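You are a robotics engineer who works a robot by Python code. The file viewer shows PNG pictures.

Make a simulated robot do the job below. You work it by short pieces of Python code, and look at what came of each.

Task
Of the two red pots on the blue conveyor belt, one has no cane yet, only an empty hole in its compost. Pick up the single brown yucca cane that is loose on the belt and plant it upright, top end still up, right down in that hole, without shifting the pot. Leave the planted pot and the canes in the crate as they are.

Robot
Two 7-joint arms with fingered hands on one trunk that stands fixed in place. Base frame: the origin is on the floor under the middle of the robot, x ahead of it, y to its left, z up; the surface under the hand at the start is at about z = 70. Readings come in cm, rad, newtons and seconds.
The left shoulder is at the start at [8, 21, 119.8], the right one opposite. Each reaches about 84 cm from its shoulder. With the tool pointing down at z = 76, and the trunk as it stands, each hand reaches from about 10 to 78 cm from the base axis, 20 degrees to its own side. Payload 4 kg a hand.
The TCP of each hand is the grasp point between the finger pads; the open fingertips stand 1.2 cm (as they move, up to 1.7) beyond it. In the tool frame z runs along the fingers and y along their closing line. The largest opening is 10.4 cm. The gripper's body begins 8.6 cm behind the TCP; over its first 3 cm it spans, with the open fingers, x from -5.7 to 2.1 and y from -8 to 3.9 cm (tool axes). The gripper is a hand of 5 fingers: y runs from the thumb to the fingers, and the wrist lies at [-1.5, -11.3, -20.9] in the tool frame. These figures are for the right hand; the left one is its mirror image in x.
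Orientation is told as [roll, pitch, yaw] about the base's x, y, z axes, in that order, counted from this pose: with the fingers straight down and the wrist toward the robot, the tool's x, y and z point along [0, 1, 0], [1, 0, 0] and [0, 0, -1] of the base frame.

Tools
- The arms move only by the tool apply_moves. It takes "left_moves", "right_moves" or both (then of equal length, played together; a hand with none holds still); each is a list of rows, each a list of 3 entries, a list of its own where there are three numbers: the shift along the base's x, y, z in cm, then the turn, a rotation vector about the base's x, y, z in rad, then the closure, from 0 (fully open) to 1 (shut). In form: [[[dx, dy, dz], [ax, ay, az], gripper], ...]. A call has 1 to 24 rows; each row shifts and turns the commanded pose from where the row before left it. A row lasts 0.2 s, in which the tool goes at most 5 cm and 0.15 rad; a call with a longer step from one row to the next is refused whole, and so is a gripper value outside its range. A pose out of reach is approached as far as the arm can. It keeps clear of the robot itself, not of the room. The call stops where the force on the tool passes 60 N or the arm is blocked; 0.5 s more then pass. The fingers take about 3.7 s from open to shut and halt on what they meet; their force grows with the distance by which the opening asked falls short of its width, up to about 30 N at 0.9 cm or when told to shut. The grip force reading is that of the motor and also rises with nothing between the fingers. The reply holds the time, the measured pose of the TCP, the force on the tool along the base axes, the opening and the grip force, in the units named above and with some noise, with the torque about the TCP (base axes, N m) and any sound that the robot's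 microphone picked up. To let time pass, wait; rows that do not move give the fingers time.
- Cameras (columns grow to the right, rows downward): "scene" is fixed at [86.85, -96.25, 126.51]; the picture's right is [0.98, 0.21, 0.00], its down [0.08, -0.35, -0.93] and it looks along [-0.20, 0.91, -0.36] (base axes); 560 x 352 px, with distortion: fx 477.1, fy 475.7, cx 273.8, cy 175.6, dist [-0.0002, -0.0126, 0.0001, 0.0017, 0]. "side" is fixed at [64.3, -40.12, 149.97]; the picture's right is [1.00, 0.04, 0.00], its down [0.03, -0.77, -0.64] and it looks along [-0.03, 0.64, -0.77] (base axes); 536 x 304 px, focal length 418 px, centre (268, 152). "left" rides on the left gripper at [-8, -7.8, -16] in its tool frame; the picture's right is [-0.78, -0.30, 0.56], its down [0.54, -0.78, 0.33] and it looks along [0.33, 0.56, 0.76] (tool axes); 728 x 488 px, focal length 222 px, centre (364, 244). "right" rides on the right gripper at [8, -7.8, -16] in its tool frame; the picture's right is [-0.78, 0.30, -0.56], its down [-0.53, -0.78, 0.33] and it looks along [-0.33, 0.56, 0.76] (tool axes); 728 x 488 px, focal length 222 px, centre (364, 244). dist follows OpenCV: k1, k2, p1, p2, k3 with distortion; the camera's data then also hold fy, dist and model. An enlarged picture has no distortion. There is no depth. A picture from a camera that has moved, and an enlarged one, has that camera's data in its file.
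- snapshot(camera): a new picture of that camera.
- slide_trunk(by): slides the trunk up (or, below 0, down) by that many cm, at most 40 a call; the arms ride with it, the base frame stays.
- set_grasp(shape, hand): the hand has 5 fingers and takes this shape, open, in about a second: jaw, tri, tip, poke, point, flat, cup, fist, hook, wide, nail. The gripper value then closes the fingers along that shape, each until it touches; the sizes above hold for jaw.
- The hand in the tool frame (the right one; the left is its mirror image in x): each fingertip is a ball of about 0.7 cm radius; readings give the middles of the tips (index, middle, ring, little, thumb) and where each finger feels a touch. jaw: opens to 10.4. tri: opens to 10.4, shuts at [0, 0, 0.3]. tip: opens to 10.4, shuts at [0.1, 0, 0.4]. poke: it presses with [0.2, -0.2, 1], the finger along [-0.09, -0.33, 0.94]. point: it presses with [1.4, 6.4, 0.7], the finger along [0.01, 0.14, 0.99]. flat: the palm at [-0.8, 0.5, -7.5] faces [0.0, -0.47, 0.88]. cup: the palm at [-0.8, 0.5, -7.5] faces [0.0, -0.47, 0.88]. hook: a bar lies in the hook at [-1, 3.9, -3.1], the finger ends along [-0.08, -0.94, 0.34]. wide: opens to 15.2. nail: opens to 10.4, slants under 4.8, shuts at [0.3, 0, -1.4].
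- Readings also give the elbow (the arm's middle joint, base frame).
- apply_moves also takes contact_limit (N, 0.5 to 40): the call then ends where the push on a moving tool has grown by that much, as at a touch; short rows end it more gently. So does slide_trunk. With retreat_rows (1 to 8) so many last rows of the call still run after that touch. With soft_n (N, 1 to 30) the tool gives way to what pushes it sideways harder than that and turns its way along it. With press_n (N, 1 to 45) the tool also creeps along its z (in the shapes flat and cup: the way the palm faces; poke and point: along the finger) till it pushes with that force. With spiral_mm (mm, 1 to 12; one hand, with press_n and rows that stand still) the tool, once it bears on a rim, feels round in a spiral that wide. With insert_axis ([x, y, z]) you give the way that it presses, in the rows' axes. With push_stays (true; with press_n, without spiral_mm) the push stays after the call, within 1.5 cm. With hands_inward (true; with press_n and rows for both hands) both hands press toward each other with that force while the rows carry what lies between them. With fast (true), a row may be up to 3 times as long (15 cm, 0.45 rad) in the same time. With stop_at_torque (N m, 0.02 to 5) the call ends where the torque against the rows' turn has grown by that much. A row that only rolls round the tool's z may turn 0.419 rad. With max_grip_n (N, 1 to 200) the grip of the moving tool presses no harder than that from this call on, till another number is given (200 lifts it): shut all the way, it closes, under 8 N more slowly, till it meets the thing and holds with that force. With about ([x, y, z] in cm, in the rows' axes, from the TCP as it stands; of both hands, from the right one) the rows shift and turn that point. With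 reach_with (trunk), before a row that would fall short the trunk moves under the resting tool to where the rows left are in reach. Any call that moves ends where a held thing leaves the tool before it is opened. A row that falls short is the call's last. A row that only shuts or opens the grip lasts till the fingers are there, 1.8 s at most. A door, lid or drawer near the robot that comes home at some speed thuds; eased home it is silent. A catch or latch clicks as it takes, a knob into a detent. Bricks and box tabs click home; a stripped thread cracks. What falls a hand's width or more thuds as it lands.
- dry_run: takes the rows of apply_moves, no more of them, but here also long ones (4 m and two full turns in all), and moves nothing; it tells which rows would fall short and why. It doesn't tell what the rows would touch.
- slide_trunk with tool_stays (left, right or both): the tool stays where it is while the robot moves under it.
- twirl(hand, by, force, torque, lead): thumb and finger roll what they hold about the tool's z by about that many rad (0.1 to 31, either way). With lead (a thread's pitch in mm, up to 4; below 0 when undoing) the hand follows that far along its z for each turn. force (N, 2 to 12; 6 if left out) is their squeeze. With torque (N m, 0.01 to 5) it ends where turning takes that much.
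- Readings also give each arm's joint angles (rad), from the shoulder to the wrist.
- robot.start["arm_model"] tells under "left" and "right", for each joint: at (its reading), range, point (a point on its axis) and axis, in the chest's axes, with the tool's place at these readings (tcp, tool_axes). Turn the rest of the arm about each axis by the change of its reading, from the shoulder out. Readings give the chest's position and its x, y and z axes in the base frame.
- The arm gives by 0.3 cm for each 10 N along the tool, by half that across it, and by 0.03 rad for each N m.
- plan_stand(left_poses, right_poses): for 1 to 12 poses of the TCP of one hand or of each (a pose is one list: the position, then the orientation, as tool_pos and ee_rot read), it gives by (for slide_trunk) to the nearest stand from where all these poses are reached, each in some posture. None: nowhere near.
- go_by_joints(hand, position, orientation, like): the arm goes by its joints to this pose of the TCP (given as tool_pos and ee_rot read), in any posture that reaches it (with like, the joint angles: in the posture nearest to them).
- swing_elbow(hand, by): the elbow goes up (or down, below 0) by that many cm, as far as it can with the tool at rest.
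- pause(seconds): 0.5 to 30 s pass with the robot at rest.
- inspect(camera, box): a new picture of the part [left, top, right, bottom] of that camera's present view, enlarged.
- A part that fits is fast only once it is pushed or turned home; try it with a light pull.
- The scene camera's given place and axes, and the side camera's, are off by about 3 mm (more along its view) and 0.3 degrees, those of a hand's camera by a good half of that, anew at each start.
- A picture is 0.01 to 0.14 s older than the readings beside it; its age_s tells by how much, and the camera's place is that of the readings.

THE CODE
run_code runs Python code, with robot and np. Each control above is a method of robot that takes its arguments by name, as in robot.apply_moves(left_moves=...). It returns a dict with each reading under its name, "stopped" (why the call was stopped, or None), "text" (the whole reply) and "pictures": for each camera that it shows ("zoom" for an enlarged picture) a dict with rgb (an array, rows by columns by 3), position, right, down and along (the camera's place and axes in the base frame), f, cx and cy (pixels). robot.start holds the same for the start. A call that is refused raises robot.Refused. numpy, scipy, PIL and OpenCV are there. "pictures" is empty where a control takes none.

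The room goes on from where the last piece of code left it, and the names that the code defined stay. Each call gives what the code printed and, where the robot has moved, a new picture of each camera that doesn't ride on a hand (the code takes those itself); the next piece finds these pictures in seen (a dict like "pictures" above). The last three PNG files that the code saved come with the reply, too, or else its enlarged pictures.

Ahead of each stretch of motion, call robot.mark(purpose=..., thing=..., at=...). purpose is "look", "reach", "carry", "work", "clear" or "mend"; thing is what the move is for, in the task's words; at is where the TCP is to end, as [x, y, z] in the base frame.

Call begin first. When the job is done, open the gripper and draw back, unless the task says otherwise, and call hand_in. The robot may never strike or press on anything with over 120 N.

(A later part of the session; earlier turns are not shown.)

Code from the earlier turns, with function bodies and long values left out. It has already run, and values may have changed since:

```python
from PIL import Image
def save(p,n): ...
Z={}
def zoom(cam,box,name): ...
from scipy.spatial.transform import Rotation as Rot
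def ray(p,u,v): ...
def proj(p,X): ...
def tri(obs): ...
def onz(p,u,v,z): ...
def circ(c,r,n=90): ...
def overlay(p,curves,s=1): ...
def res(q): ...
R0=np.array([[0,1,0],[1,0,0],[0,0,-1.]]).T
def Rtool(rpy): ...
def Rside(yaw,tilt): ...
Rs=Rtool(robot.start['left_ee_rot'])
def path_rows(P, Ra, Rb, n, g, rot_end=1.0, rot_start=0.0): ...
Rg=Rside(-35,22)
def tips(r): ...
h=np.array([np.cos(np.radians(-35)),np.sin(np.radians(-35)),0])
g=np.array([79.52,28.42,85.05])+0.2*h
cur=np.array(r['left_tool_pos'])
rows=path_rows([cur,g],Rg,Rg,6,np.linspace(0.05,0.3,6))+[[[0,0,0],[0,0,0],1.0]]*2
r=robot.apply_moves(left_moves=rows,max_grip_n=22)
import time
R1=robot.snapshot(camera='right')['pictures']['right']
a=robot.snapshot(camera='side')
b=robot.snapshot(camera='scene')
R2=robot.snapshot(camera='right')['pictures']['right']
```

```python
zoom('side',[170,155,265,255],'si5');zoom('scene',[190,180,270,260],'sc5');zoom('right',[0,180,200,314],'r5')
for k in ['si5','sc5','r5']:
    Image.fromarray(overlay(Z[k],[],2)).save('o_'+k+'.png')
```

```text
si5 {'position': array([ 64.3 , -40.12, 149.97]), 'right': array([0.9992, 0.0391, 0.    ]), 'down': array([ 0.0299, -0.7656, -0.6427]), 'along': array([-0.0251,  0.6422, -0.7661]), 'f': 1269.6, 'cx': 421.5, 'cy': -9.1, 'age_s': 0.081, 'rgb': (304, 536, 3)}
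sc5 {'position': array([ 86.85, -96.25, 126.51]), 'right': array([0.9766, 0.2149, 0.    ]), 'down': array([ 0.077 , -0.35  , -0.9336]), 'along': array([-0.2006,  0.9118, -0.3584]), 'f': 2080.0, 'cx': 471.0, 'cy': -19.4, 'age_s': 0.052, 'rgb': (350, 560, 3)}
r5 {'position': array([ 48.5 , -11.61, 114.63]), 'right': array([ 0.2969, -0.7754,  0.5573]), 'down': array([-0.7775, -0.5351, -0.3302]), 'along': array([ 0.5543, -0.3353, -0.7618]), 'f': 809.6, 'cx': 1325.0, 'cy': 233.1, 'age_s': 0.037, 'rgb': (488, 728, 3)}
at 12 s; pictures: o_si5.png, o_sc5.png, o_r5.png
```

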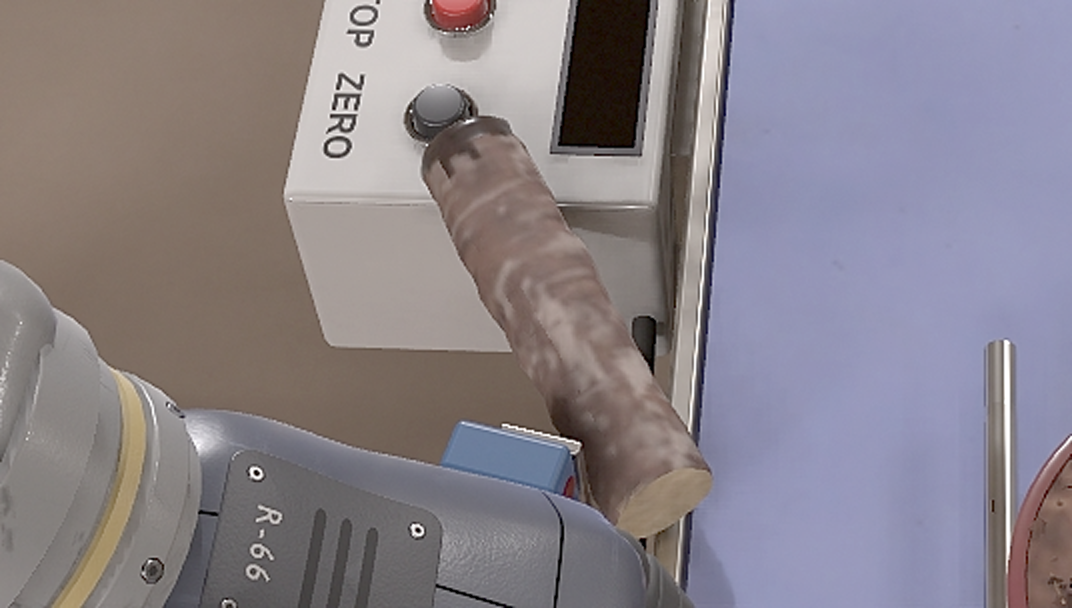

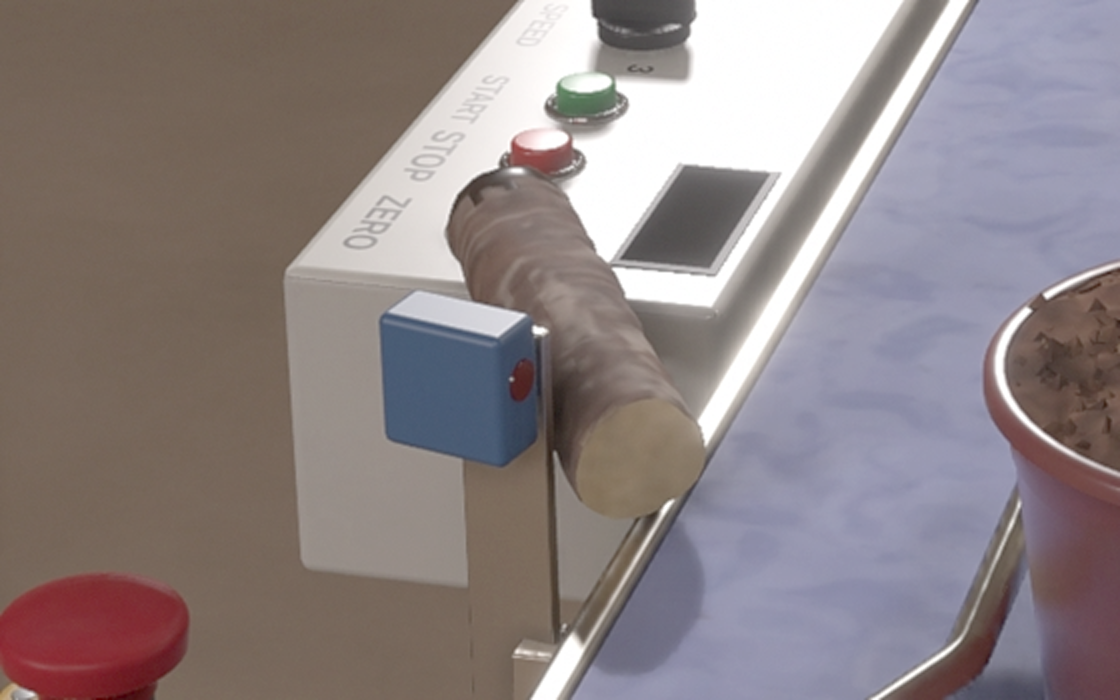

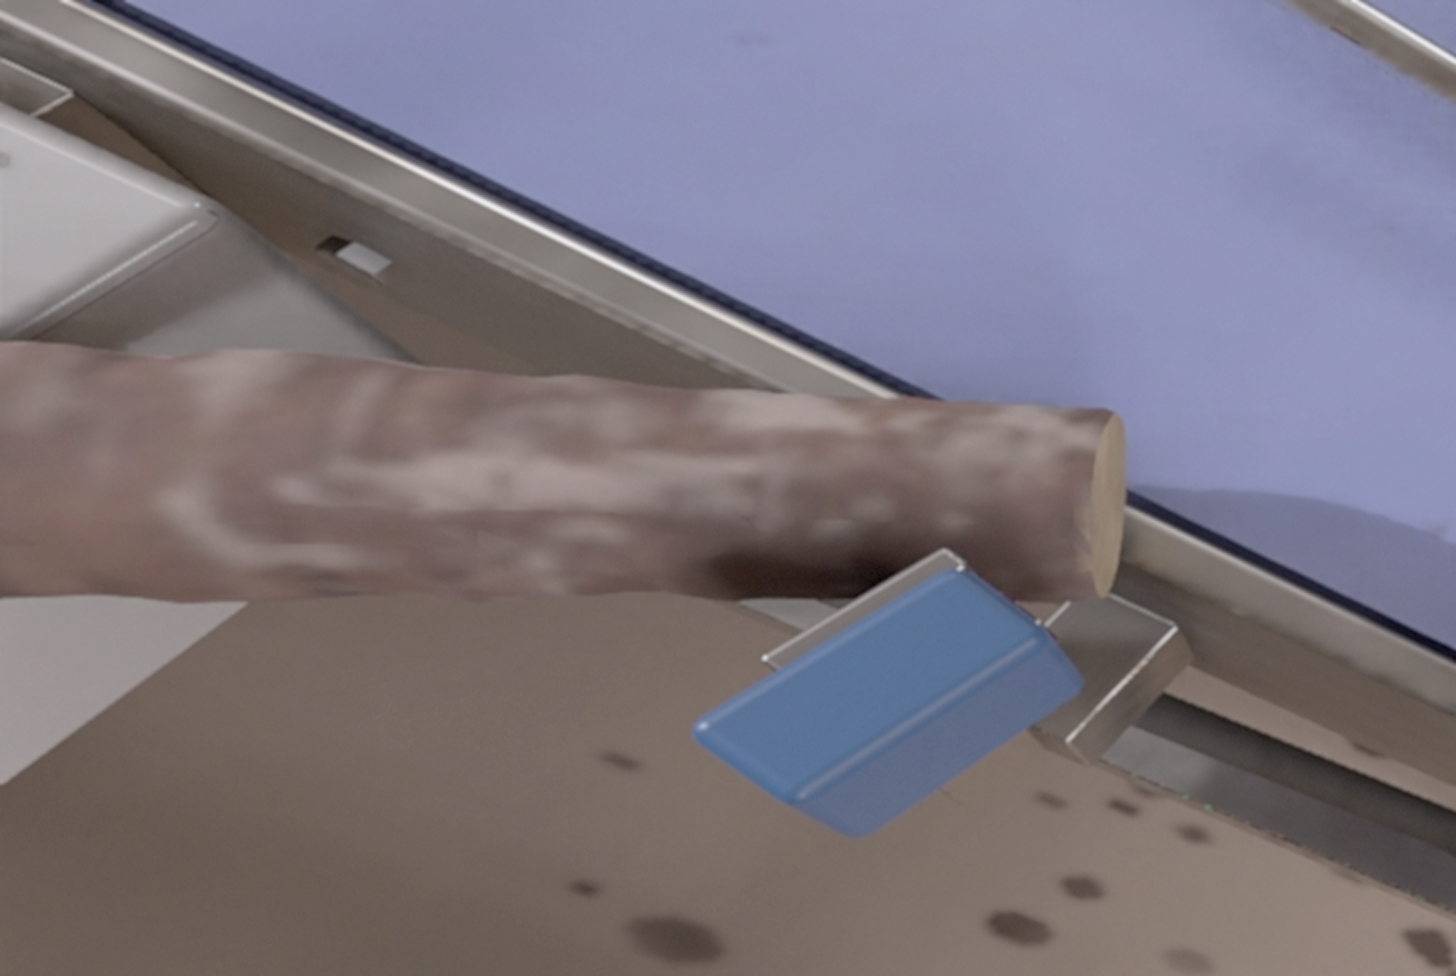

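```python
L2=robot.snapshot(camera='left')['pictures']['left'];save(L2,'L2.png')
zoom('side',[180,150,240,205],'si5b');zoom('scene',[205,185,260,240],'sc5b')
for k in ['si5b','sc5b']:
    Image.fromarray(overlay(Z[k],[],2)).save('o_'+k+'.png')
save(L2,'L2.png')
```

```text
si5b {'position': array([ 64.3 , -40.12, 149.97]), 'right': array([0.9992, 0.0391, 0.    ]), 'down': array([ 0.0299, -0.7656, -0.6427]), 'along': array([-0.0251,  0.6422, -0.7661]), 'f': 2308.3, 'cx': 588.6, 'cy': 11.1, 'age_s': 0.081, 'rgb': (304, 536, 3)}
sc5b {'position': array([ 86.85, -96.25, 126.51]), 'right': array([0.9766, 0.2149, 0.    ]), 'down': array([ 0.077 , -0.35  , -0.9336]), 'along': array([-0.2006,  0.9118, -0.3584]), 'f': 3027.1, 'cx': 542.2, 'cy': -60.0, 'age_s': 0.052, 'rgb': (350, 560, 3)}
at 12 s; pictures: o_si5b.png, o_sc5b.png, L2.png
```

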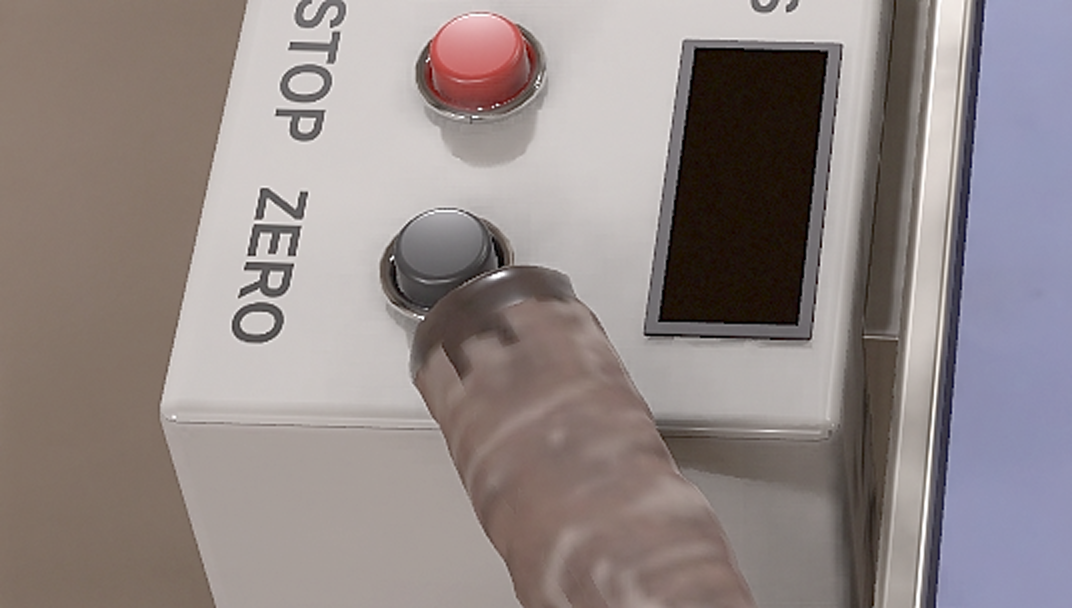

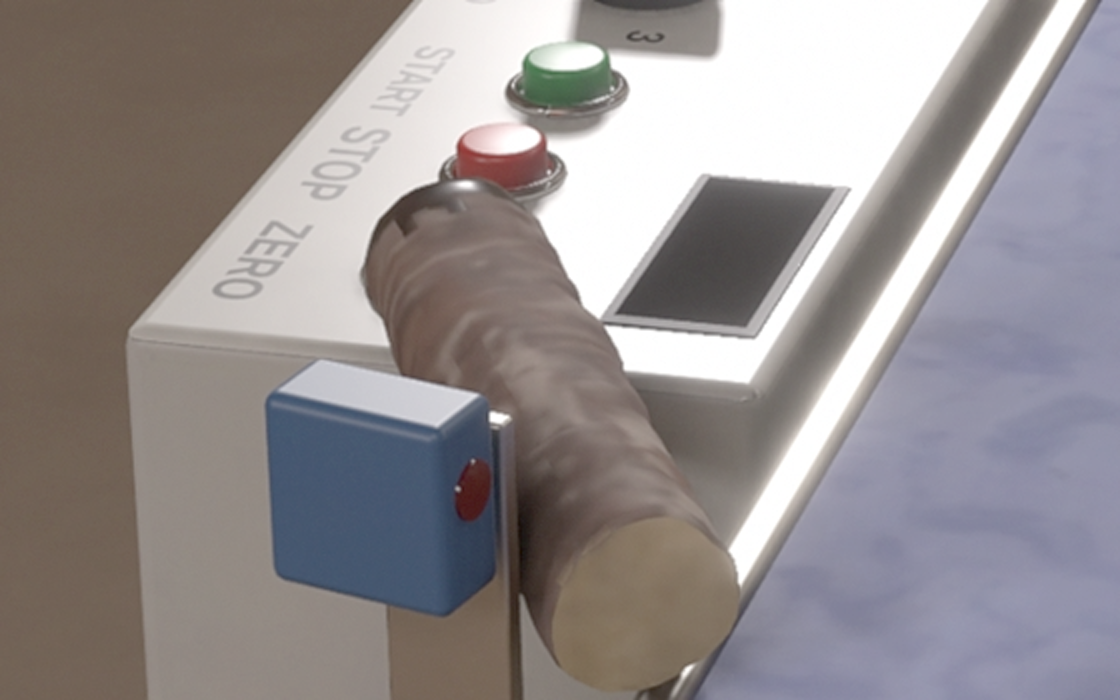

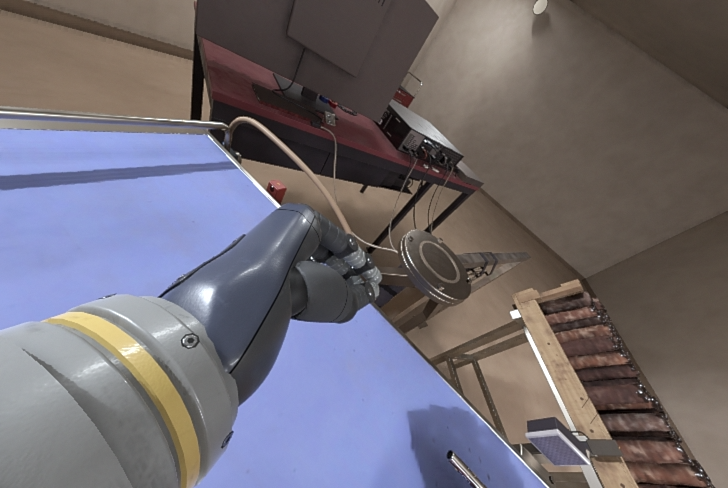

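```python
def T(name,*o):
    X,e=tri([(Z[k],u/2,v/2) for k,u,v in o]);print(name,np.round(X,2),e);return X
cb=T('cane bottom',('si5',663,502),('sc5',640,458),('r5',1108,505))
ct=T('cane top',('si5b',494,335),('sc5b',452,262))
T('box near-left',('si5',287,199),('sc5',286,274))
T('box near-right',('si5',658,207),('sc5',715,315),('r5',212,212))
T('red button',('si5b',480,47),('sc5b',502,140))
T('bracket top right',('si5',580,444),('sc5',544,330),('r5',955,558))
T('sensor top far left',('si5',460,423),('sc5',416,293),('r5',695,730))
print('rail',onz(Z['si5'],700/2,300/2,70),onz(Z['si5'],680/2,570/2,70),onz(Z['r5'],500/2,200/2,70),onz(Z['r5'],1300/2,600/2,70),onz(Z['sc5'],800/2,270/2,70))
print('earlier top',tri([(Z['si_c3'],173,210),(Z['sc_c3'],194,270)]))
print(seen.keys())
a=robot.snapshot(camera='side');print({k:v for k,v in a.items() if k!='pictures'})
```

```text
cane bottom [56.72  1.12 72.93] [0.19, 0.23, 0.23]
cane top [48.14 15.88 72.51] [0.21, 0.21]
box near-left [41.12 14.91 70.53] [0.18, 0.18]
box near-right [55.15 14.72 70.63] [0.2, 0.16, 0.29]
red button [46.57 24.31 71.63] [0.19, 0.19]
bracket top right [54.17  1.08 76.6 ] [0.23, 0.18, 0.26]
sensor top far left [50.31  1.53 77.1 ] [0.2, 0.24, 0.18]
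rail [56.96787603 11.26928311 70.        ] [57.10552984  0.28893767 70.        ] [57.37644578 12.50891052 70.        ] [57.13293422 -2.10651752 70.        ] [56.69647658 19.81944053 70.        ]
earlier top (array([70.69293163, 32.43602078, 72.14742396]), [1.22, 1.22])
dict_keys(['scene', 'side'])
{'stopped': None, 'text': 'taken', 'taken': ''}
at 12 s; pictures: none, as the robot has not moved
```

```python
print(r['stopped'],[k for k in r.keys()])
Rl=Rtool(r['left_ee_rot']);pl=np.array(r['left_tool_pos']);ppre=np.array([74.13,32.31,87.71])
def TT(name,p,*o):
    X,e=tri([(Z[k],u/2,v/2) for k,u,v in o]);print(name,np.round((X-p)@Rl,2),e);return X
TT('idx PIP',ppre,('si_c2',511,45),('sc_c2',545,125))
TT('idx DIP',ppre,('si_c2',565,76),('sc_c2',592,155))
TT('idx tip',ppre,('si_c2',592,103),('sc_c2',618,183))
TT('idx MCP',ppre,('si_c2',420,0),('sc_c2',455,88))
TT('th IP',ppre,('si_c2',407,209),('sc_c2',415,197))
TT('th MCP',ppre,('si_c2',353,147),('sc_c2',385,155))
TT('th CMC',ppre,('si_c2',308,52),('sc_c2',355,100))
TT('th tip',ppre,('si_c2',428,268),('sc_c2',435,248))
zoom('side',[300,60,370,120],'si6');zoom('scene',[300,118,365,170],'sc6');zoom('left',[270,195,410,335],'l6')
for k in ['si6','sc6','l6']:
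    Image.fromarray(overlay(Z[k],[tips(r)],2)).save('o_'+k+'.png')
```

```text
None ['stopped', 'text', 't', 'left_tool_pos', 'left_ee_rot', 'left_wrist_force', 'left_mean force', 'left_wrist_torque', 'left_grip_width', 'left_grip_force', 'left_shape', 'left_fingertips', 'left_joint angles', 'left_elbow', 'right_tool_pos', 'right_ee_rot', 'right_wrist_force', 'right_mean force', 'right_wrist_torque', 'right_grip_width', 'right_grip_force', 'right_shape', 'right_fingertips', 'right_joint angles', 'right_elbow', "left joints allow a turn about the tool's z of", 'trunk travel left (down, up)', 'chest position', 'chest axes', 'pictures']
idx PIP [-1.88  4.8  -3.86] [0.18, 0.18]
idx DIP [-1.68  5.64 -1.42] [0.14, 0.14]
idx tip [-1.05  6.15  0.11] [0.14, 0.14]
idx MCP [-1.73  3.19 -7.9 ] [0.05, 0.05]
th IP [-1.54 -5.35 -2.03] [0.07, 0.07]
th MCP [-1.29 -4.32 -5.24] [0.29, 0.29]
th CMC [-1.07 -2.06 -9.39] [0.2, 0.2]
th tip [-0.38 -5.8   0.11] [0.16, 0.16]
si6 {'position': array([ 64.3 , -40.12, 149.97]), 'right': array([0.9992, 0.0391, 0.    ]), 'down': array([ 0.0299, -0.7656, -0.6427]), 'along': array([-0.0251,  0.6422, -0.7661]), 'f': 2115.9, 'cx': -71.5, 'cy': 466.1, 'age_s': 0.081, 'rgb': (304, 536, 3)}
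sc6 {'position': array([ 86.85, -96.25, 126.51]), 'right': array([0.9766, 0.2149, 0.    ]), 'down': array([ 0.077 , -0.35  , -0.9336]), 'along': array([-0.2006,  0.9118, -0.3584]), 'f': 3198.4, 'cx': -113.3, 'cy': 387.3, 'age_s': 0.052, 'rgb': (350, 560, 3)}
l6 {'position': array([65.46, 28.68, 98.5 ]), 'right': array([ 0.4956, -0.704 ,  0.5087]), 'down': array([-0.356 , -0.6988, -0.6204]), 'along': array([ 0.7922,  0.1264, -0.597 ]), 'f': 775.3, 'cx': 447.7, 'cy': 170.8, 'age_s': 0.026, 'rgb': (488, 728, 3)}
at 12 s; pictures: o_si6.png, o_sc6.png, o_l6.png
```

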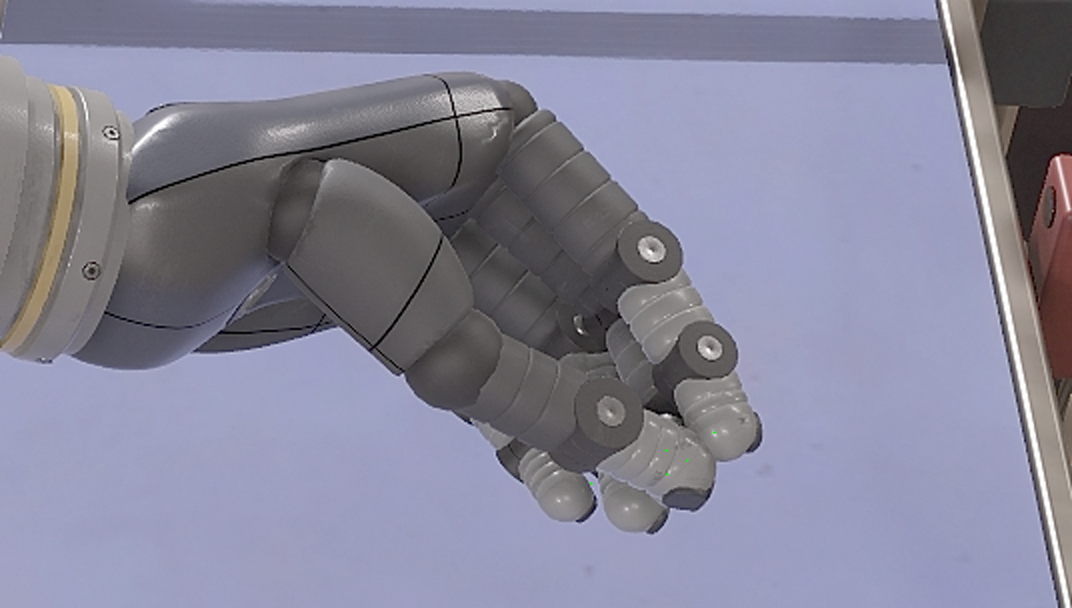

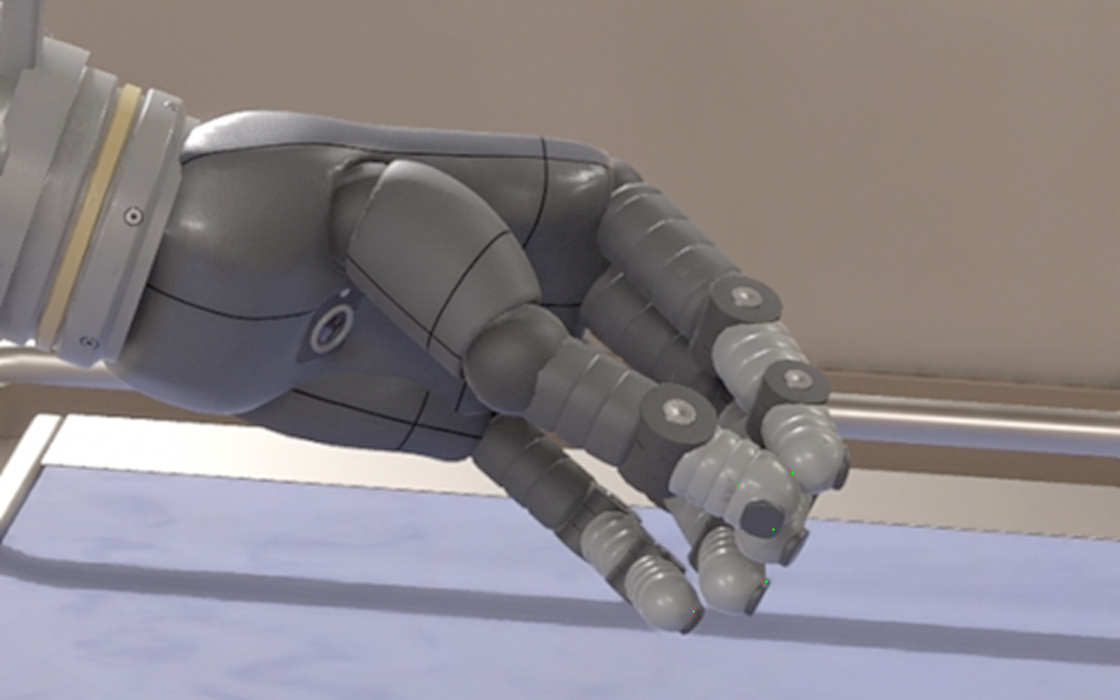

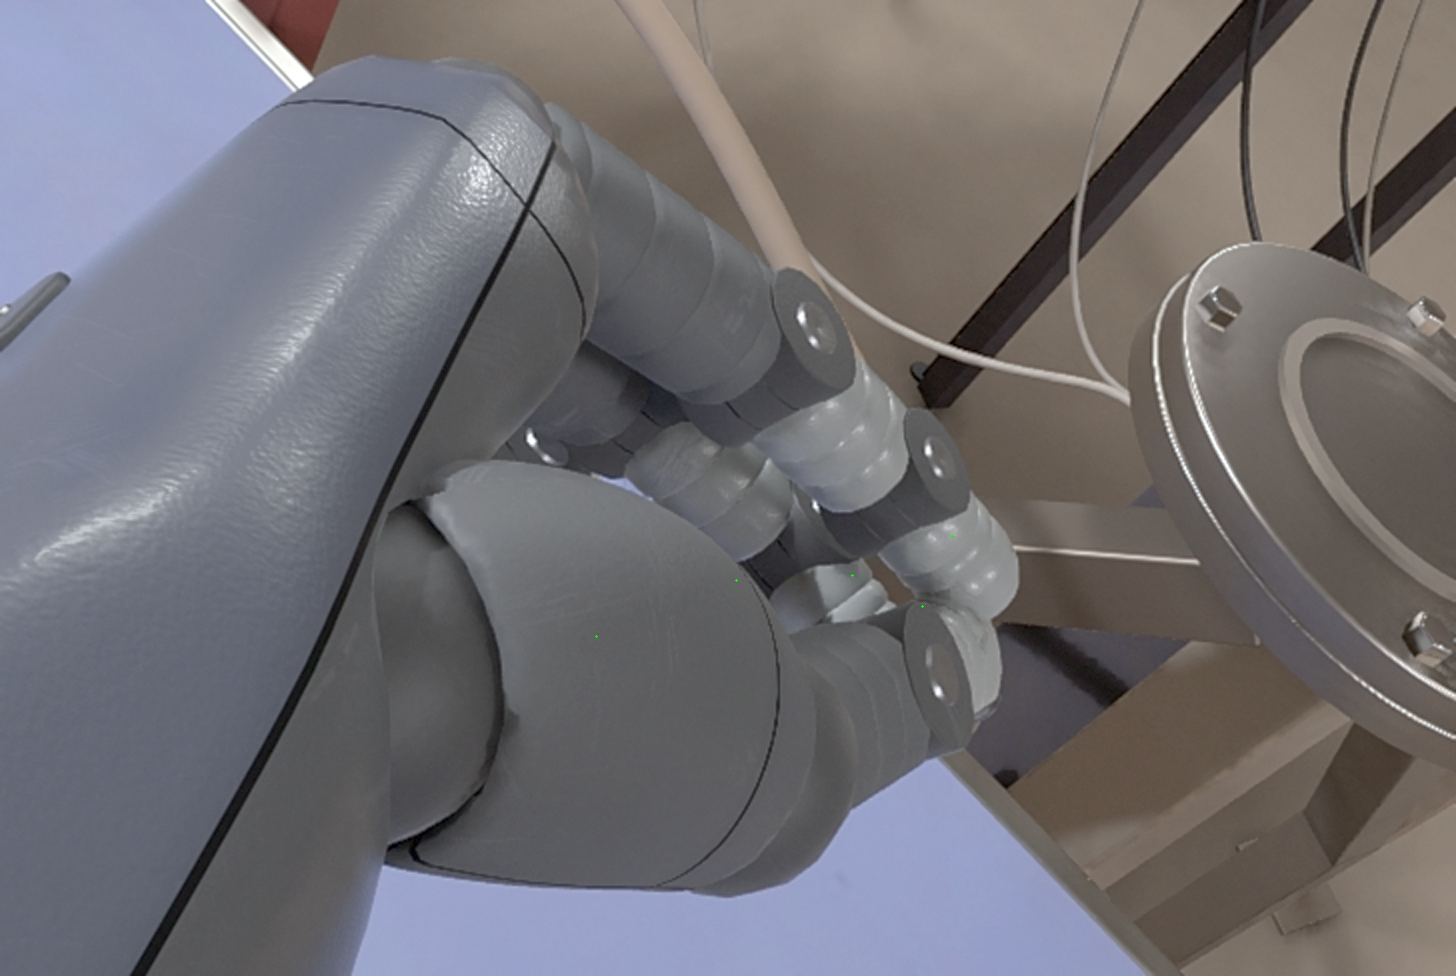

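```python
TT('idx PIP',pl,('si6',651,249),('sc6',744,296),('l6',815,325))
TT('idx DIP',pl,('si6',708,347),('sc6',796,378),('l6',936,459))
TT('idx tip',pl,('si6',727,430),('sc6',810,455),('l6',972,570))
TT('idx MCP',pl,('si6',497,120),('sc6',605,195),('l6',500,165))
TT('th IP',pl,('si6',610,410),('sc6',678,410),('l6',940,675))
TT('th MCP',pl,('si6',452,360),('sc6',517,358))
TT('th CMC',pl,('si6',322,210),('sc6',385,215))
TT('th tip',pl,('si6',682,468),('sc6',765,490))
TT('palm',pl,('si6',255,297),('sc6',332,328))
TT('ring tip',pl,('si6',632,505),('sc6',730,580))
TT('little tip',pl,('si6',568,497),('sc6',667,602))
TT('ring PIP',pl,('si6',582,324),('l6',545,445))
```

```text
idx PIP [-1.82  2.27 -3.56] [0.13, 0.32, 0.43]
idx DIP [-1.59  1.4  -1.19] [0.13, 0.34, 0.45]
idx tip [-0.87  0.62  0.28] [0.11, 0.33, 0.44]
idx MCP [-1.44  2.55 -7.9 ] [0.23, 0.36, 0.43]
th IP [-1.03 -1.34 -1.87] [0.11, 0.34, 0.44]
th MCP [-0.55 -2.49 -5.1 ] [0.16, 0.16]
th CMC [-1.25 -2.44 -9.37] [0.1, 0.1]
th tip [-0.35 -0.26  0.16] [0.16, 0.16]
palm [ 1.54 -2.98 -9.34] [0.22, 0.22]
ring tip [ 2.36  0.42 -0.11] [0.15, 0.15]
little tip [ 3.9   0.64 -1.34] [0.09, 0.09]
ring PIP [ 2.2   2.88 -3.78] [0.24, 0.24]
at 12 s; pictures: none, as the robot has not moved
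```

```python
r=robot.pause(seconds=0.5);print(r['text'])
zoom('side',[170,155,265,255],'si7')
print('change',np.abs(Z['si7']['rgb'].astype(float)-Z['si5']['rgb']).mean())
print('estop',tri([(b['pictures']['scene'],177,251),(R2,228,354)]))
# right hand model: joints (x,y,z), open and shut, and radii
HM={'idx':([[0.9,2.6,-7.9],[0.75,4.6,-3.8],[0.65,5.4,-1.3],[0.6,5.85,0.26]],[[0.9,2.6,-7.9],[0.75,2.2,-3.5],[0.65,1.35,-1.1],[0.6,0.7,0.4]],[1,0.87,0.76,0.72]),
'mid':([[-1.1,2.8,-7.7],[-1.1,5.3,-3.8],[-1.1,5.8,-1.2],[-1.1,5.9,0.4]],[[-1.1,2.8,-7.7],[-1.1,3.0,-3.3],[-1.1,1.7,-0.9],[-1.1,0.7,0.4]],[1,0.87,0.76,0.72]),
'ring':([[-3,2.5,-8],[-2.9,5.1,-4.1],[-2.85,5.8,-1.6],[-2.8,6,0]],[[-3,2.5,-8],[-2.9,2.8,-3.7],[-2.8,1.7,-1.3],[-2.7,0.8,0]],[1,0.85,0.75,0.72]),
'lit':([[-4.8,1.9,-8.4],[-4.6,4.5,-5.3],[-4.45,5.3,-3.4],[-4.3,5.7,-1.9]],[[-4.8,1.9,-8.4],[-4.5,2.0,-4.7],[-4.35,1.5,-2.7],[-4.2,1,-1.2]],[0.95,0.8,0.72,0.7]),
'th':([[0.5,-2.3,-9.3],[0.4,-4.5,-5.15],[0.2,-5.5,-1.95],[0,-5.95,0.2]],[[0.5,-2.3,-9.3],[0.2,-2.6,-5],[0.1,-1.55,-1.8],[0,-0.8,0.3]],[1.4,1.1,0.9,0.8])}
def handpts(f,name):
    o,s,rad=HM[name];J=np.array(s)+f*(np.array(o)-np.array(s));u=np.linspace(0,3,31)
    return np.stack([np.interp(u,range(4),J[:,k]) for k in range(3)],1),np.interp(u,range(4),rad)
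def boxd(P,lo,hi):
    q=np.maximum(np.array(lo)-P,P-np.array(hi));return np.linalg.norm(np.maximum(q,0),axis=1)+np.minimum(q.max(1),0)
OBS={'box':([41.1,14.75,60],[55.2,50,70.6]),'rail':([56.4,-60,60],[90,60,70.7]),'sens':([50.2,-0.7,60],[54.3,1.6,77.1])}
def grasp_pose(ct,cb,phi,t,s,zc,yc=0):
    d=(cb-ct)/np.linalg.norm(cb-ct);n=np.cross([0,0,1],d);n/=np.linalg.norm(n);dn=np.cross(-d,n)
    ph,t=np.radians(phi),np.radians(t)
    z0=dn*np.cos(ph)+n*np.sin(ph);y=n*np.cos(ph)-dn*np.sin(ph)
    z=z0*np.cos(t)+d*np.sin(t);R=np.stack([np.cross(y,z),y,z],1)
    return ct+s*d-R@np.array([0,yc,zc]),R
def evalg(phi,t,s,zc,f0=0.6):
    p,R=grasp_pose(ct,cb,phi,t,s,zc);d=(cb-ct)/np.linalg.norm(cb-ct);out={}
    for nm in HM:
        m=(9,'')
        for f in np.arange(f0,-0.001,-0.01):
            P,rad=handpts(f,nm);W=p+P@R.T
            for k,(lo,hi) in OBS.items(): m=min(m,(round(float((boxd(W,lo,hi)-rad).min()),2),k))
            if (np.linalg.norm(np.cross(W-ct,d),axis=1)-rad).min()<1.92:break
        out[nm]=(round(float(f),2),)+m
    return out
for phi in [0,20,30,40]:
    for t,s in [(0,4.5),(0,5.2),(8,4.0),(8,4.6)]:
        print(phi,t,s,evalg(phi,t,s,-3.0))
```

```text
t: 12.3
left_tool_pos: [79.77, 28.4, 85.13]
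left_ee_rot: [-1.183, 0.001, 0.965]
left_wrist_force: [-0.3, 0.0, -0.4]
left_mean force: [-0.04, -0.44, -0.23]
left_wrist_torque: [0.05, -0.02, -0.01]
left_grip_width: 0.03
left_grip_force: 2.9
left_shape: jaw
left_fingertips: [[-0.64, 0.61, 0.39], [1.09, 0.27, 0.32], [2.79, 0.36, -0.06], [4.31, 0.66, -1.35], [0.15, -0.38, 0.21]]
left_joint angles: [0.141, 0.792, 0.155, 0.536, 1.072, -0.152, 0.105]
left_elbow: [27.88, 23.47, 97.22]
right_tool_pos: [56.02, -19.36, 98.55]
right_ee_rot: [0.0, 0.003, 0.001]
right_wrist_force: [0.2, 0.7, -0.6]
right_mean force: [-0.39, -0.23, -0.03]
right_wrist_torque: [0.02, 0.01, 0.06]
right_grip_width: 10.36
right_grip_force: 0.1
right_shape: jaw
right_fingertips: [[0.58, 5.8, 0.23], [-1.09, 5.88, 0.35], [-2.79, 5.94, -0.05], [-4.38, 5.67, -1.83], [0.07, -5.89, 0.25]]
right_joint angles: [-0.283, 0.745, 0.374, 1.712, -0.204, -1.756, -0.188]
right_elbow: [26.0, -15.29, 96.38]
trunk travel left (down, up): [-57.3, 26.7]
chest position: [0.39, 0.02, 119.87]
chest axes: [[1.0, 0.0, -0.0032], [0.0, 1.0, -0.0004], [0.0032, 0.0004, 1.0]]
si7 {'position': array([ 64.3 , -40.12, 149.97]), 'right': array([0.9992, 0.0391, 0.    ]), 'down': array([ 0.0299, -0.7656, -0.6427]), 'along': array([-0.0251,  0.6422, -0.7661]), 'f': 1269.6, 'cx': 421.5, 'cy': -9.1, 'age_s': 0.06, 'rgb': (304, 536, 3)}
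change 0.8884279261586803
estop (array([ 48.25387106, -15.3878556 ,  76.10244643]), [0.12, 0.12])
0 0 4.5 {'idx': (0.28, -0.41, 'box'), 'mid': (0.07, 0.9, 'box'), 'ring': (0.14, 0.28, 'rail'), 'lit': (0.3, 0.14, 'rail'), 'th': (0.3, 3.17, 'box')}
0 0 5.2 {'idx': (0.28, 0.19, 'box'), 'mid': (0.07, 0.72, 'rail'), 'ring': (0.14, -0.06, 'rail'), 'lit': (0.3, -0.01, 'rail'), 'th': (0.3, 3.77, 'box')}
0 8 4.0 {'idx': (0.27, -0.61, 'box'), 'mid': (0.09, 0.71, 'box'), 'ring': (0.17, 0.46, 'rail'), 'lit': (0.32, 0.74, 'rail'), 'th': (0.3, 2.94, 'box')}
0 8 4.6 {'idx': (0.27, -0.1, 'box'), 'mid': (0.09, 0.91, 'rail'), 'ring': (0.17, 0.17, 'rail'), 'lit': (0.32, 0.63, 'rail'), 'th': (0.3, 3.45, 'box')}
20 0 4.5 {'idx': (0.28, -0.62, 'box'), 'mid': (0.07, 0.6, 'rail'), 'ring': (0.14, 0.01, 'rail'), 'lit': (0.3, 1.21, 'rail'), 'th': (0.3, 2.58, 'box')}
20 0 5.2 {'idx': (0.28, -0.16, 'box'), 'mid': (0.07, 0.25, 'rail'), 'ring': (0.14, -0.17, 'rail'), 'lit': (0.3, 1.04, 'rail'), 'th': (0.3, 3.19, 'box')}
20 8 4.0 {'idx': (0.27, -0.68, 'box'), 'mid': (0.09, 0.67, 'box'), 'ring': (0.17, 0.42, 'rail'), 'lit': (0.32, 1.87, 'rail'), 'th': (0.3, 2.55, 'box')}
20 8 4.6 {'idx': (0.27, -0.29, 'box'), 'mid': (0.09, 0.4, 'rail'), 'ring': (0.17, 0.28, 'rail'), 'lit': (0.32, 1.72, 'rail'), 'th': (0.3, 3.07, 'box')}
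30 0 4.5 {'idx': (0.28, -0.23, 'box'), 'mid': (0.07, 0.72, 'rail'), 'ring': (0.14, 0.61, 'rail'), 'lit': (0.3, 1.61, 'rail'), 'th': (0.3, 2.24, 'box')}
30 0 5.2 {'idx': (0.28, 0.24, 'box'), 'mid': (0.07, 0.48, 'rail'), 'ring': (0.14, 0.43, 'rail'), 'lit': (0.3, 1.43, 'rail'), 'th': (0.3, 2.84, 'box')}
30 8 4.0 {'idx': (0.27, -0.29, 'box'), 'mid': (0.09, 0.9, 'rail'), 'ring': (0.17, 1.04, 'rail'), 'lit': (0.32, 2.29, 'rail'), 'th': (0.3, 2.21, 'box')}
30 8 4.6 {'idx': (0.27, 0.12, 'box'), 'mid': (0.09, 0.7, 'rail'), 'ring': (0.17, 0.88, 'rail'), 'lit': (0.32, 2.14, 'rail'), 'th': (0.3, 2.73, 'box')}
40 0 4.5 {'idx': (0.28, 0.16, 'box'), 'mid': (0.07, 1.25, 'box'), 'ring': (0.14, 1.11, 'rail'), 'lit': (0.3, 2.04, 'rail'), 'th': (0.3, 1.89, 'box')}
40 0 5.2 {'idx': (0.28, 0.54, 'box'), 'mid': (0.07, 1.05, 'rail'), 'ring': (0.14, 0.88, 'rail'), 'lit': (0.3, 1.89, 'rail'), 'th': (0.3, 2.49, 'box')}
40 8 4.0 {'idx': (0.27, 0.09, 'box'), 'mid': (0.09, 1.34, 'box'), 'ring': (0.17, 1.54, 'rail'), 'lit': (0.32, 2.72, 'rail'), 'th': (0.3, 1.86, 'box')}
40 8 4.6 {'idx': (0.27, 0.41, 'box'), 'mid': (0.09, 1.27, 'rail'), 'ring': (0.17, 1.34, 'rail'), 'lit': (0.32, 2.58, 'rail'), 'th': (0.3, 2.38, 'box')}
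at 12 s; pictures: scene, side, si7.png
```

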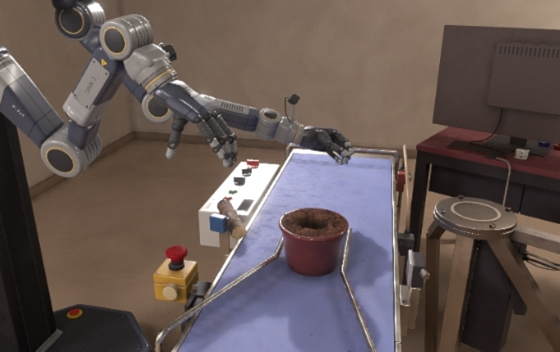

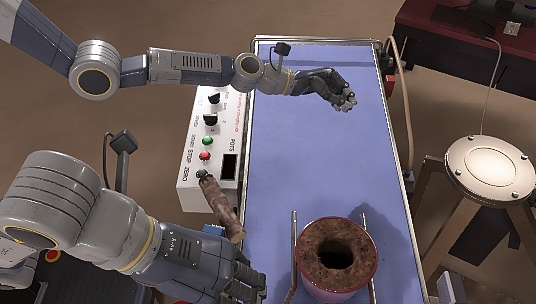

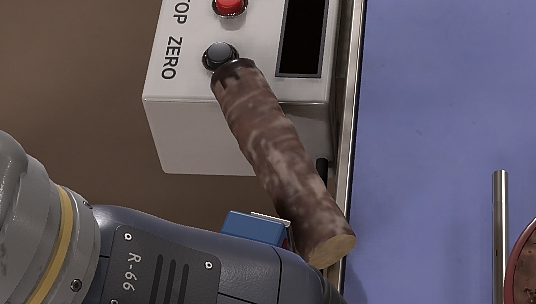

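```python
PHI,TI,S,ZC=40,6,4.9,-2.8
print(evalg(PHI,TI,S,ZC))
pg,Rg2=grasp_pose(ct,cb,PHI,TI,S,ZC)
def rpy(R): return Rot.from_matrix(R@R0.T).as_euler('xyz')
print(pg,rpy(Rg2),'wrist',pg+Rg2@[-1.5,-11.3,-20.9],'cam',pg+Rg2@[8,-7.8,-16])
pr=np.array(r['right_tool_pos']);Rr=Rtool(r['right_ee_rot'])
def RsideR(yaw,tilt):
    R=Rside(yaw,tilt);return R*np.array([-1,-1,1])
hole=np.array([75.2,-5.1,80.2])
rv=lambda A,B: Rot.from_matrix(B@A.T).as_rotvec().tolist()
pre2=pg-9*Rg2[:,2]
for yaw in [35,45,55,65]:
    Rp=RsideR(yaw,TI);pp=np.array([75.2,-5.1,71.5+17.07-S])-Rp@[0,0,ZC]
    rows=[[list(pre2-pr),rv(Rr,Rg2),0],[list(pg-pre2),[0,0,0],0],[[0,0,10],[0,0,0],0],[list(pp+[0,0,12]-pg-[0,0,10]),rv(Rg2,Rp),0],[[0,0,-12],[0,0,0],0]]
    print(yaw,np.round(pp,1),'wrist',np.round(pp+Rp@[-1.5,-11.3,-20.9],1),np.linalg.norm(rv(Rg2,Rp)),robot.dry_run(right_moves=rows)['text'])
    print(robot.plan_stand(right_poses=[list(pg)+list(rpy(Rg2)),list(pp)+list(rpy(Rp))])['text'])
pl=np.array(r['left_tool_pos'])
print(robot.dry_run(left_moves=[[list(np.array([52,38,100])-pl),rv(Rl,Rs),1]])['text'])
print(robot.dry_run(left_moves=[[list(np.array([60,40,102])-pl),[0,0,0],1]])['text'])
```

```text
{'idx': (0.28, 0.68, 'box'), 'mid': (0.11, 1.35, 'rail'), 'ring': (0.18, 1.36, 'rail'), 'lit': (0.32, 2.58, 'rail'), 'th': (0.3, 2.58, 'box')}
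[52.3188726  12.25059058 70.50424006] [-0.13676084 -0.69787891  0.54738591] wrist [32.74316831  1.91562336 79.26382078] cam [33.85678474 12.83373588 76.80116418]
35 [77.5 -3.5 83.4] wrist [53.8 -6.3 84.1] 1.740105047845381 every row is in reach
right fingertips at the last pose, as now bent (base frame): [[80.9, -8.1, 84.0], [80.9, -8.2, 82.3], [80.4, -8.6, 80.6], [78.7, -9.6, 79.3], [74.1, 1.4, 83.4]]
by: -30.0
45 [77.2 -3.1 83.4] wrist [54.4 -9.9 84.1] 1.6846881705561918 every row is in reach
right fingertips at the last pose, as now bent (base frame): [[81.4, -7.0, 84.0], [81.4, -7.2, 82.3], [81.0, -7.6, 80.6], [79.4, -8.9, 79.3], [73.0, 1.1, 83.4]]
by: -30.0
55 [76.8 -2.8 83.4] wrist [ 55.5 -13.5  84.1] 1.64175852163187 every row is in reach
right fingertips at the last pose, as now bent (base frame): [[81.6, -5.9, 84.0], [81.6, -6.0, 82.3], [81.3, -6.5, 80.6], [80.0, -8.1, 79.3], [71.9, 0.7, 83.4]]
by: -30.0
65 [76.4 -2.6 83.4] wrist [ 57.3 -16.8  84.1] 1.6123786471312231 right hand would fall short: row 5 (row 5: joint 4 at its end (1 is at the shoulder); short by 0.8 cm and 0.0 rad; the last pose is in reach with the trunk moved by -10.0 cm; with reach_with the robot looks for a place from which the rows are in reach)
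right fingertips at the last pose, as now bent (base frame): [[81.6, -4.8, 84.0], [81.7, -4.9, 82.3], [81.4, -5.4, 80.6], [80.4, -7.2, 79.3], [71.0, 0.1, 83.4]]
by: -30.0
every row is in reach
left fingertips at the last pose, as now bent (base frame): [[52.5, 37.3, 99.6], [52.2, 39.0, 99.7], [52.3, 40.6, 100.0], [52.5, 42.2, 101.3], [51.6, 38.0, 99.8]]
every row is in reach
left fingertips at the last pose, as now bent (base frame): [[60.8, 40.1, 102.4], [60.0, 40.2, 100.9], [59.3, 40.8, 99.5], [58.0, 42.0, 98.5], [59.9, 39.6, 101.8]]
at 12 s; pictures: scene, side
```

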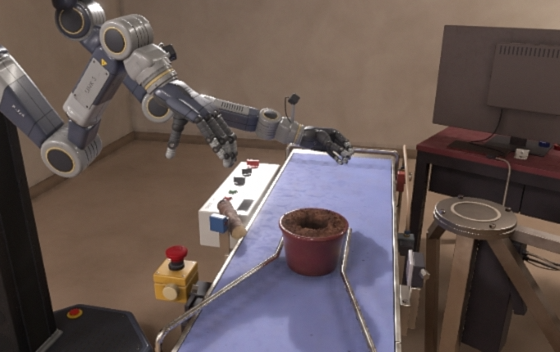

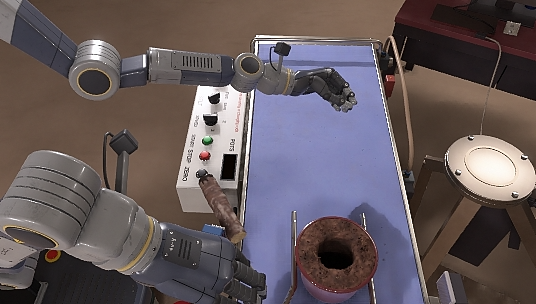

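```python
N=16
pre2=pg-8*Rg2[:,2]
lrows=path_rows([pl,pl+[-10,4,12],[50,34,106]],Rl,Rs,N,np.linspace(0.94,0,N))
rrows=path_rows([pr,pre2+[0,-4,14],pre2+[0,0,6]],Rr,Rg2,N,np.linspace(0.03,0.33,N))
d=robot.dry_run(left_moves=lrows,right_moves=rrows)['text'];print(d)
assert 'every row' in d
robot.mark(purpose='mend',thing='fallen yucca cane',at=pg.tolist())
r=robot.apply_moves(left_moves=lrows,right_moves=rrows);print(r['stopped'],r['right_tool_pos'],r['chest position'])
if r['stopped'] is None:
    r=robot.slide_trunk(by=-6)
print(r['text'])
R3=robot.snapshot(camera='right')['pictures']['right'];save(R3,'R3.png')
L3=robot.snapshot(camera='left')['pictures']['left'];save(L3,'L3.png')
```

```text
every row is in reach
left fingertips at the last pose, as now bent (base frame): [[50.5, 33.3, 105.6], [50.2, 35.0, 105.7], [50.3, 36.6, 106.0], [50.6, 38.2, 107.3], [49.6, 34.0, 105.8]]
right fingertips at the last pose, as now bent (base frame): [[50.9, 13.4, 86.1], [51.8, 11.9, 86.2], [52.3, 10.3, 86.7], [51.7, 8.5, 88.2], [43.5, 8.2, 78.6]]
None [47.21, 10.5, 82.55] [0.13, 0.16, 119.88]
t: 17.9
left_tool_pos: [49.77, 33.94, 99.85]
left_ee_rot: [-0.006, 0.003, 0.002]
left_wrist_force: [-0.2, -0.2, 0.1]
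left_wrist_torque: [0.0, 0.03, 0.04]
left_grip_width: 9.91
left_grip_force: 0.0
left_shape: jaw
left_fingertips: [[-0.51, 5.87, 0.31], [1.15, 5.9, 0.35], [2.77, 5.89, 0.14], [4.33, 5.73, -1.88], [-0.01, -5.97, 0.26]]
left_joint angles: [0.642, 0.904, -0.25, 1.792, 0.499, -2.002, -0.052]
left_elbow: [25.42, 34.92, 93.88]
right_tool_pos: [47.19, 10.51, 76.67]
right_ee_rot: [-0.138, -0.701, 0.547]
right_wrist_force: [0.1, -0.1, -0.8]
right_wrist_torque: [-0.01, -0.03, -0.01]
right_grip_width: 7.07
right_grip_force: 0.0
right_shape: jaw
right_fingertips: [[0.6, 4.27, 0.4], [-1.12, 4.25, 0.33], [-2.69, 4.29, -0.03], [-4.29, 4.37, -1.27], [-0.02, -4.25, 0.28]]
right_joint angles: [-0.855, 0.019, 0.024, 1.539, -1.077, -0.445, 1.012]
right_elbow: [7.1, -22.2, 83.74]
trunk travel left (down, up): [-51.3, 32.7]
chest position: [0.2, 0.14, 113.68]
chest axes: [[1.0, 0.0, -0.002], [0.0, 1.0, -0.0009], [0.002, 0.0009, 1.0]]
at 18 s; pictures: scene, side, R3.png, L3.png
```

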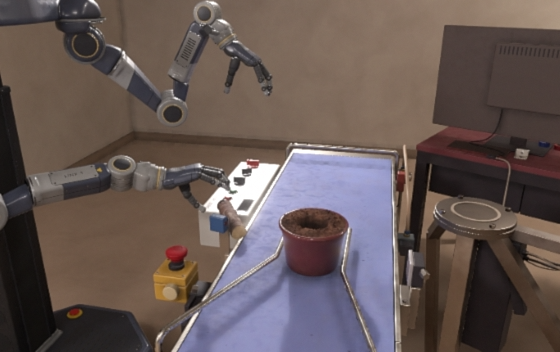

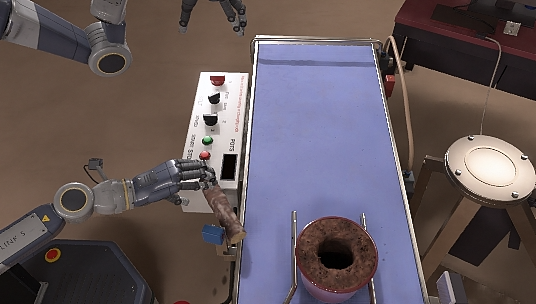

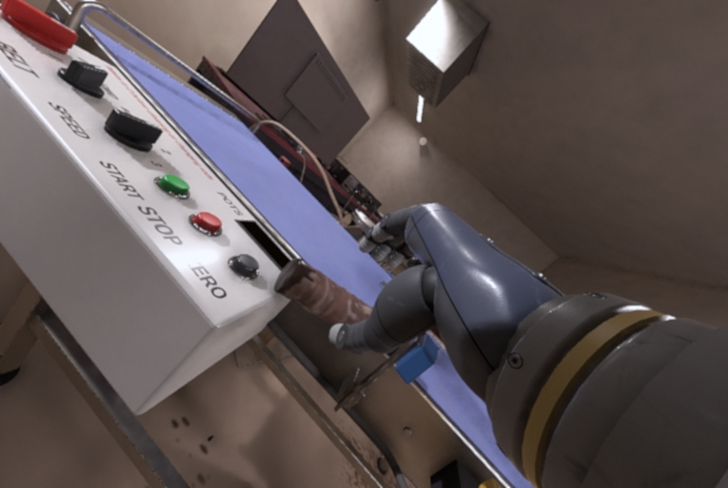

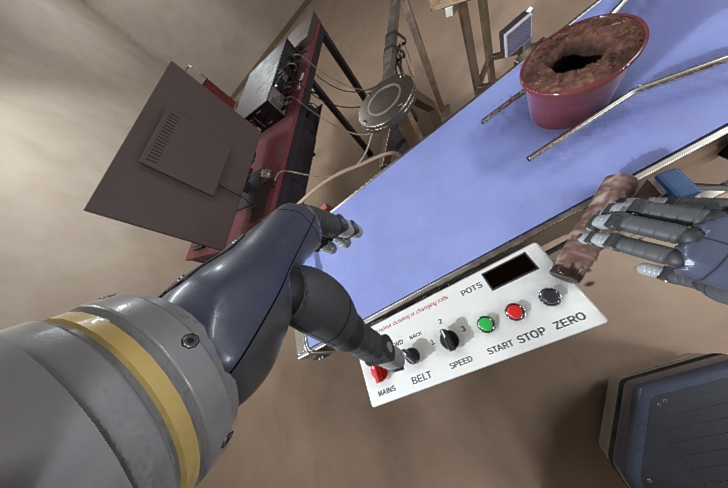

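```python
def zoomq(cam,box,name):
    p=robot.inspect(camera=cam,box=box)['pictures']['zoom']; Z[name]=p; return p
def rtips(r): return np.array(r['right_tool_pos'])+np.array(r['right_fingertips'])@Rtool(r['right_ee_rot']).T
def ring(c,d,rad,n=30):
    d=np.array(d,float)/np.linalg.norm(d);a=np.cross(d,[0.3,0.2,0.9]);a/=np.linalg.norm(a);b=np.cross(d,a);t=np.linspace(0,2*np.pi,n)
    return np.array(c)+rad*(np.outer(np.cos(t),a)+np.outer(np.sin(t),b))
def cyl(p,a,b,rad=1.9):
    d=b-a;n=np.cross(d,(a+b)/2-p['position']);n/=np.linalg.norm(n)
    L=np.linspace(a,b,35);return [ring(a,d,rad),ring(b,d,rad),L+rad*n,L-rad*n]
def balls(p,P,rad=0.72): return [ring(x,x-p['position'],rad,16) for x in P]
zoomq('right',[230,200,440,370],'r8');zoomq('left',[520,160,700,310],'l8');zoomq('side',[165,150,265,250],'si8');zoomq('scene',[180,155,270,245],'sc8')
edge=np.linspace([41.1,14.85,70.55],[55.2,14.75,70.6],40)
def ov(k,s,extra=[]): return overlay(Z[k],cyl(Z[k],ct,cb)+balls(Z[k],rtips(r))+extra,s)
Image.fromarray(ov('r8',2,[edge])).save('o1.png');Image.fromarray(ov('l8',2,[edge])).save('o2.png')
A,B=ov('si8',2,[edge]),ov('sc8',2,[edge])
Image.fromarray(np.vstack([np.pad(A,((0,0),(0,B.shape[1]-A.shape[1]),(0,0))),B])).save('o3.png')
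```

```text
at 18 s; pictures: o1.png, o2.png, o3.png
```

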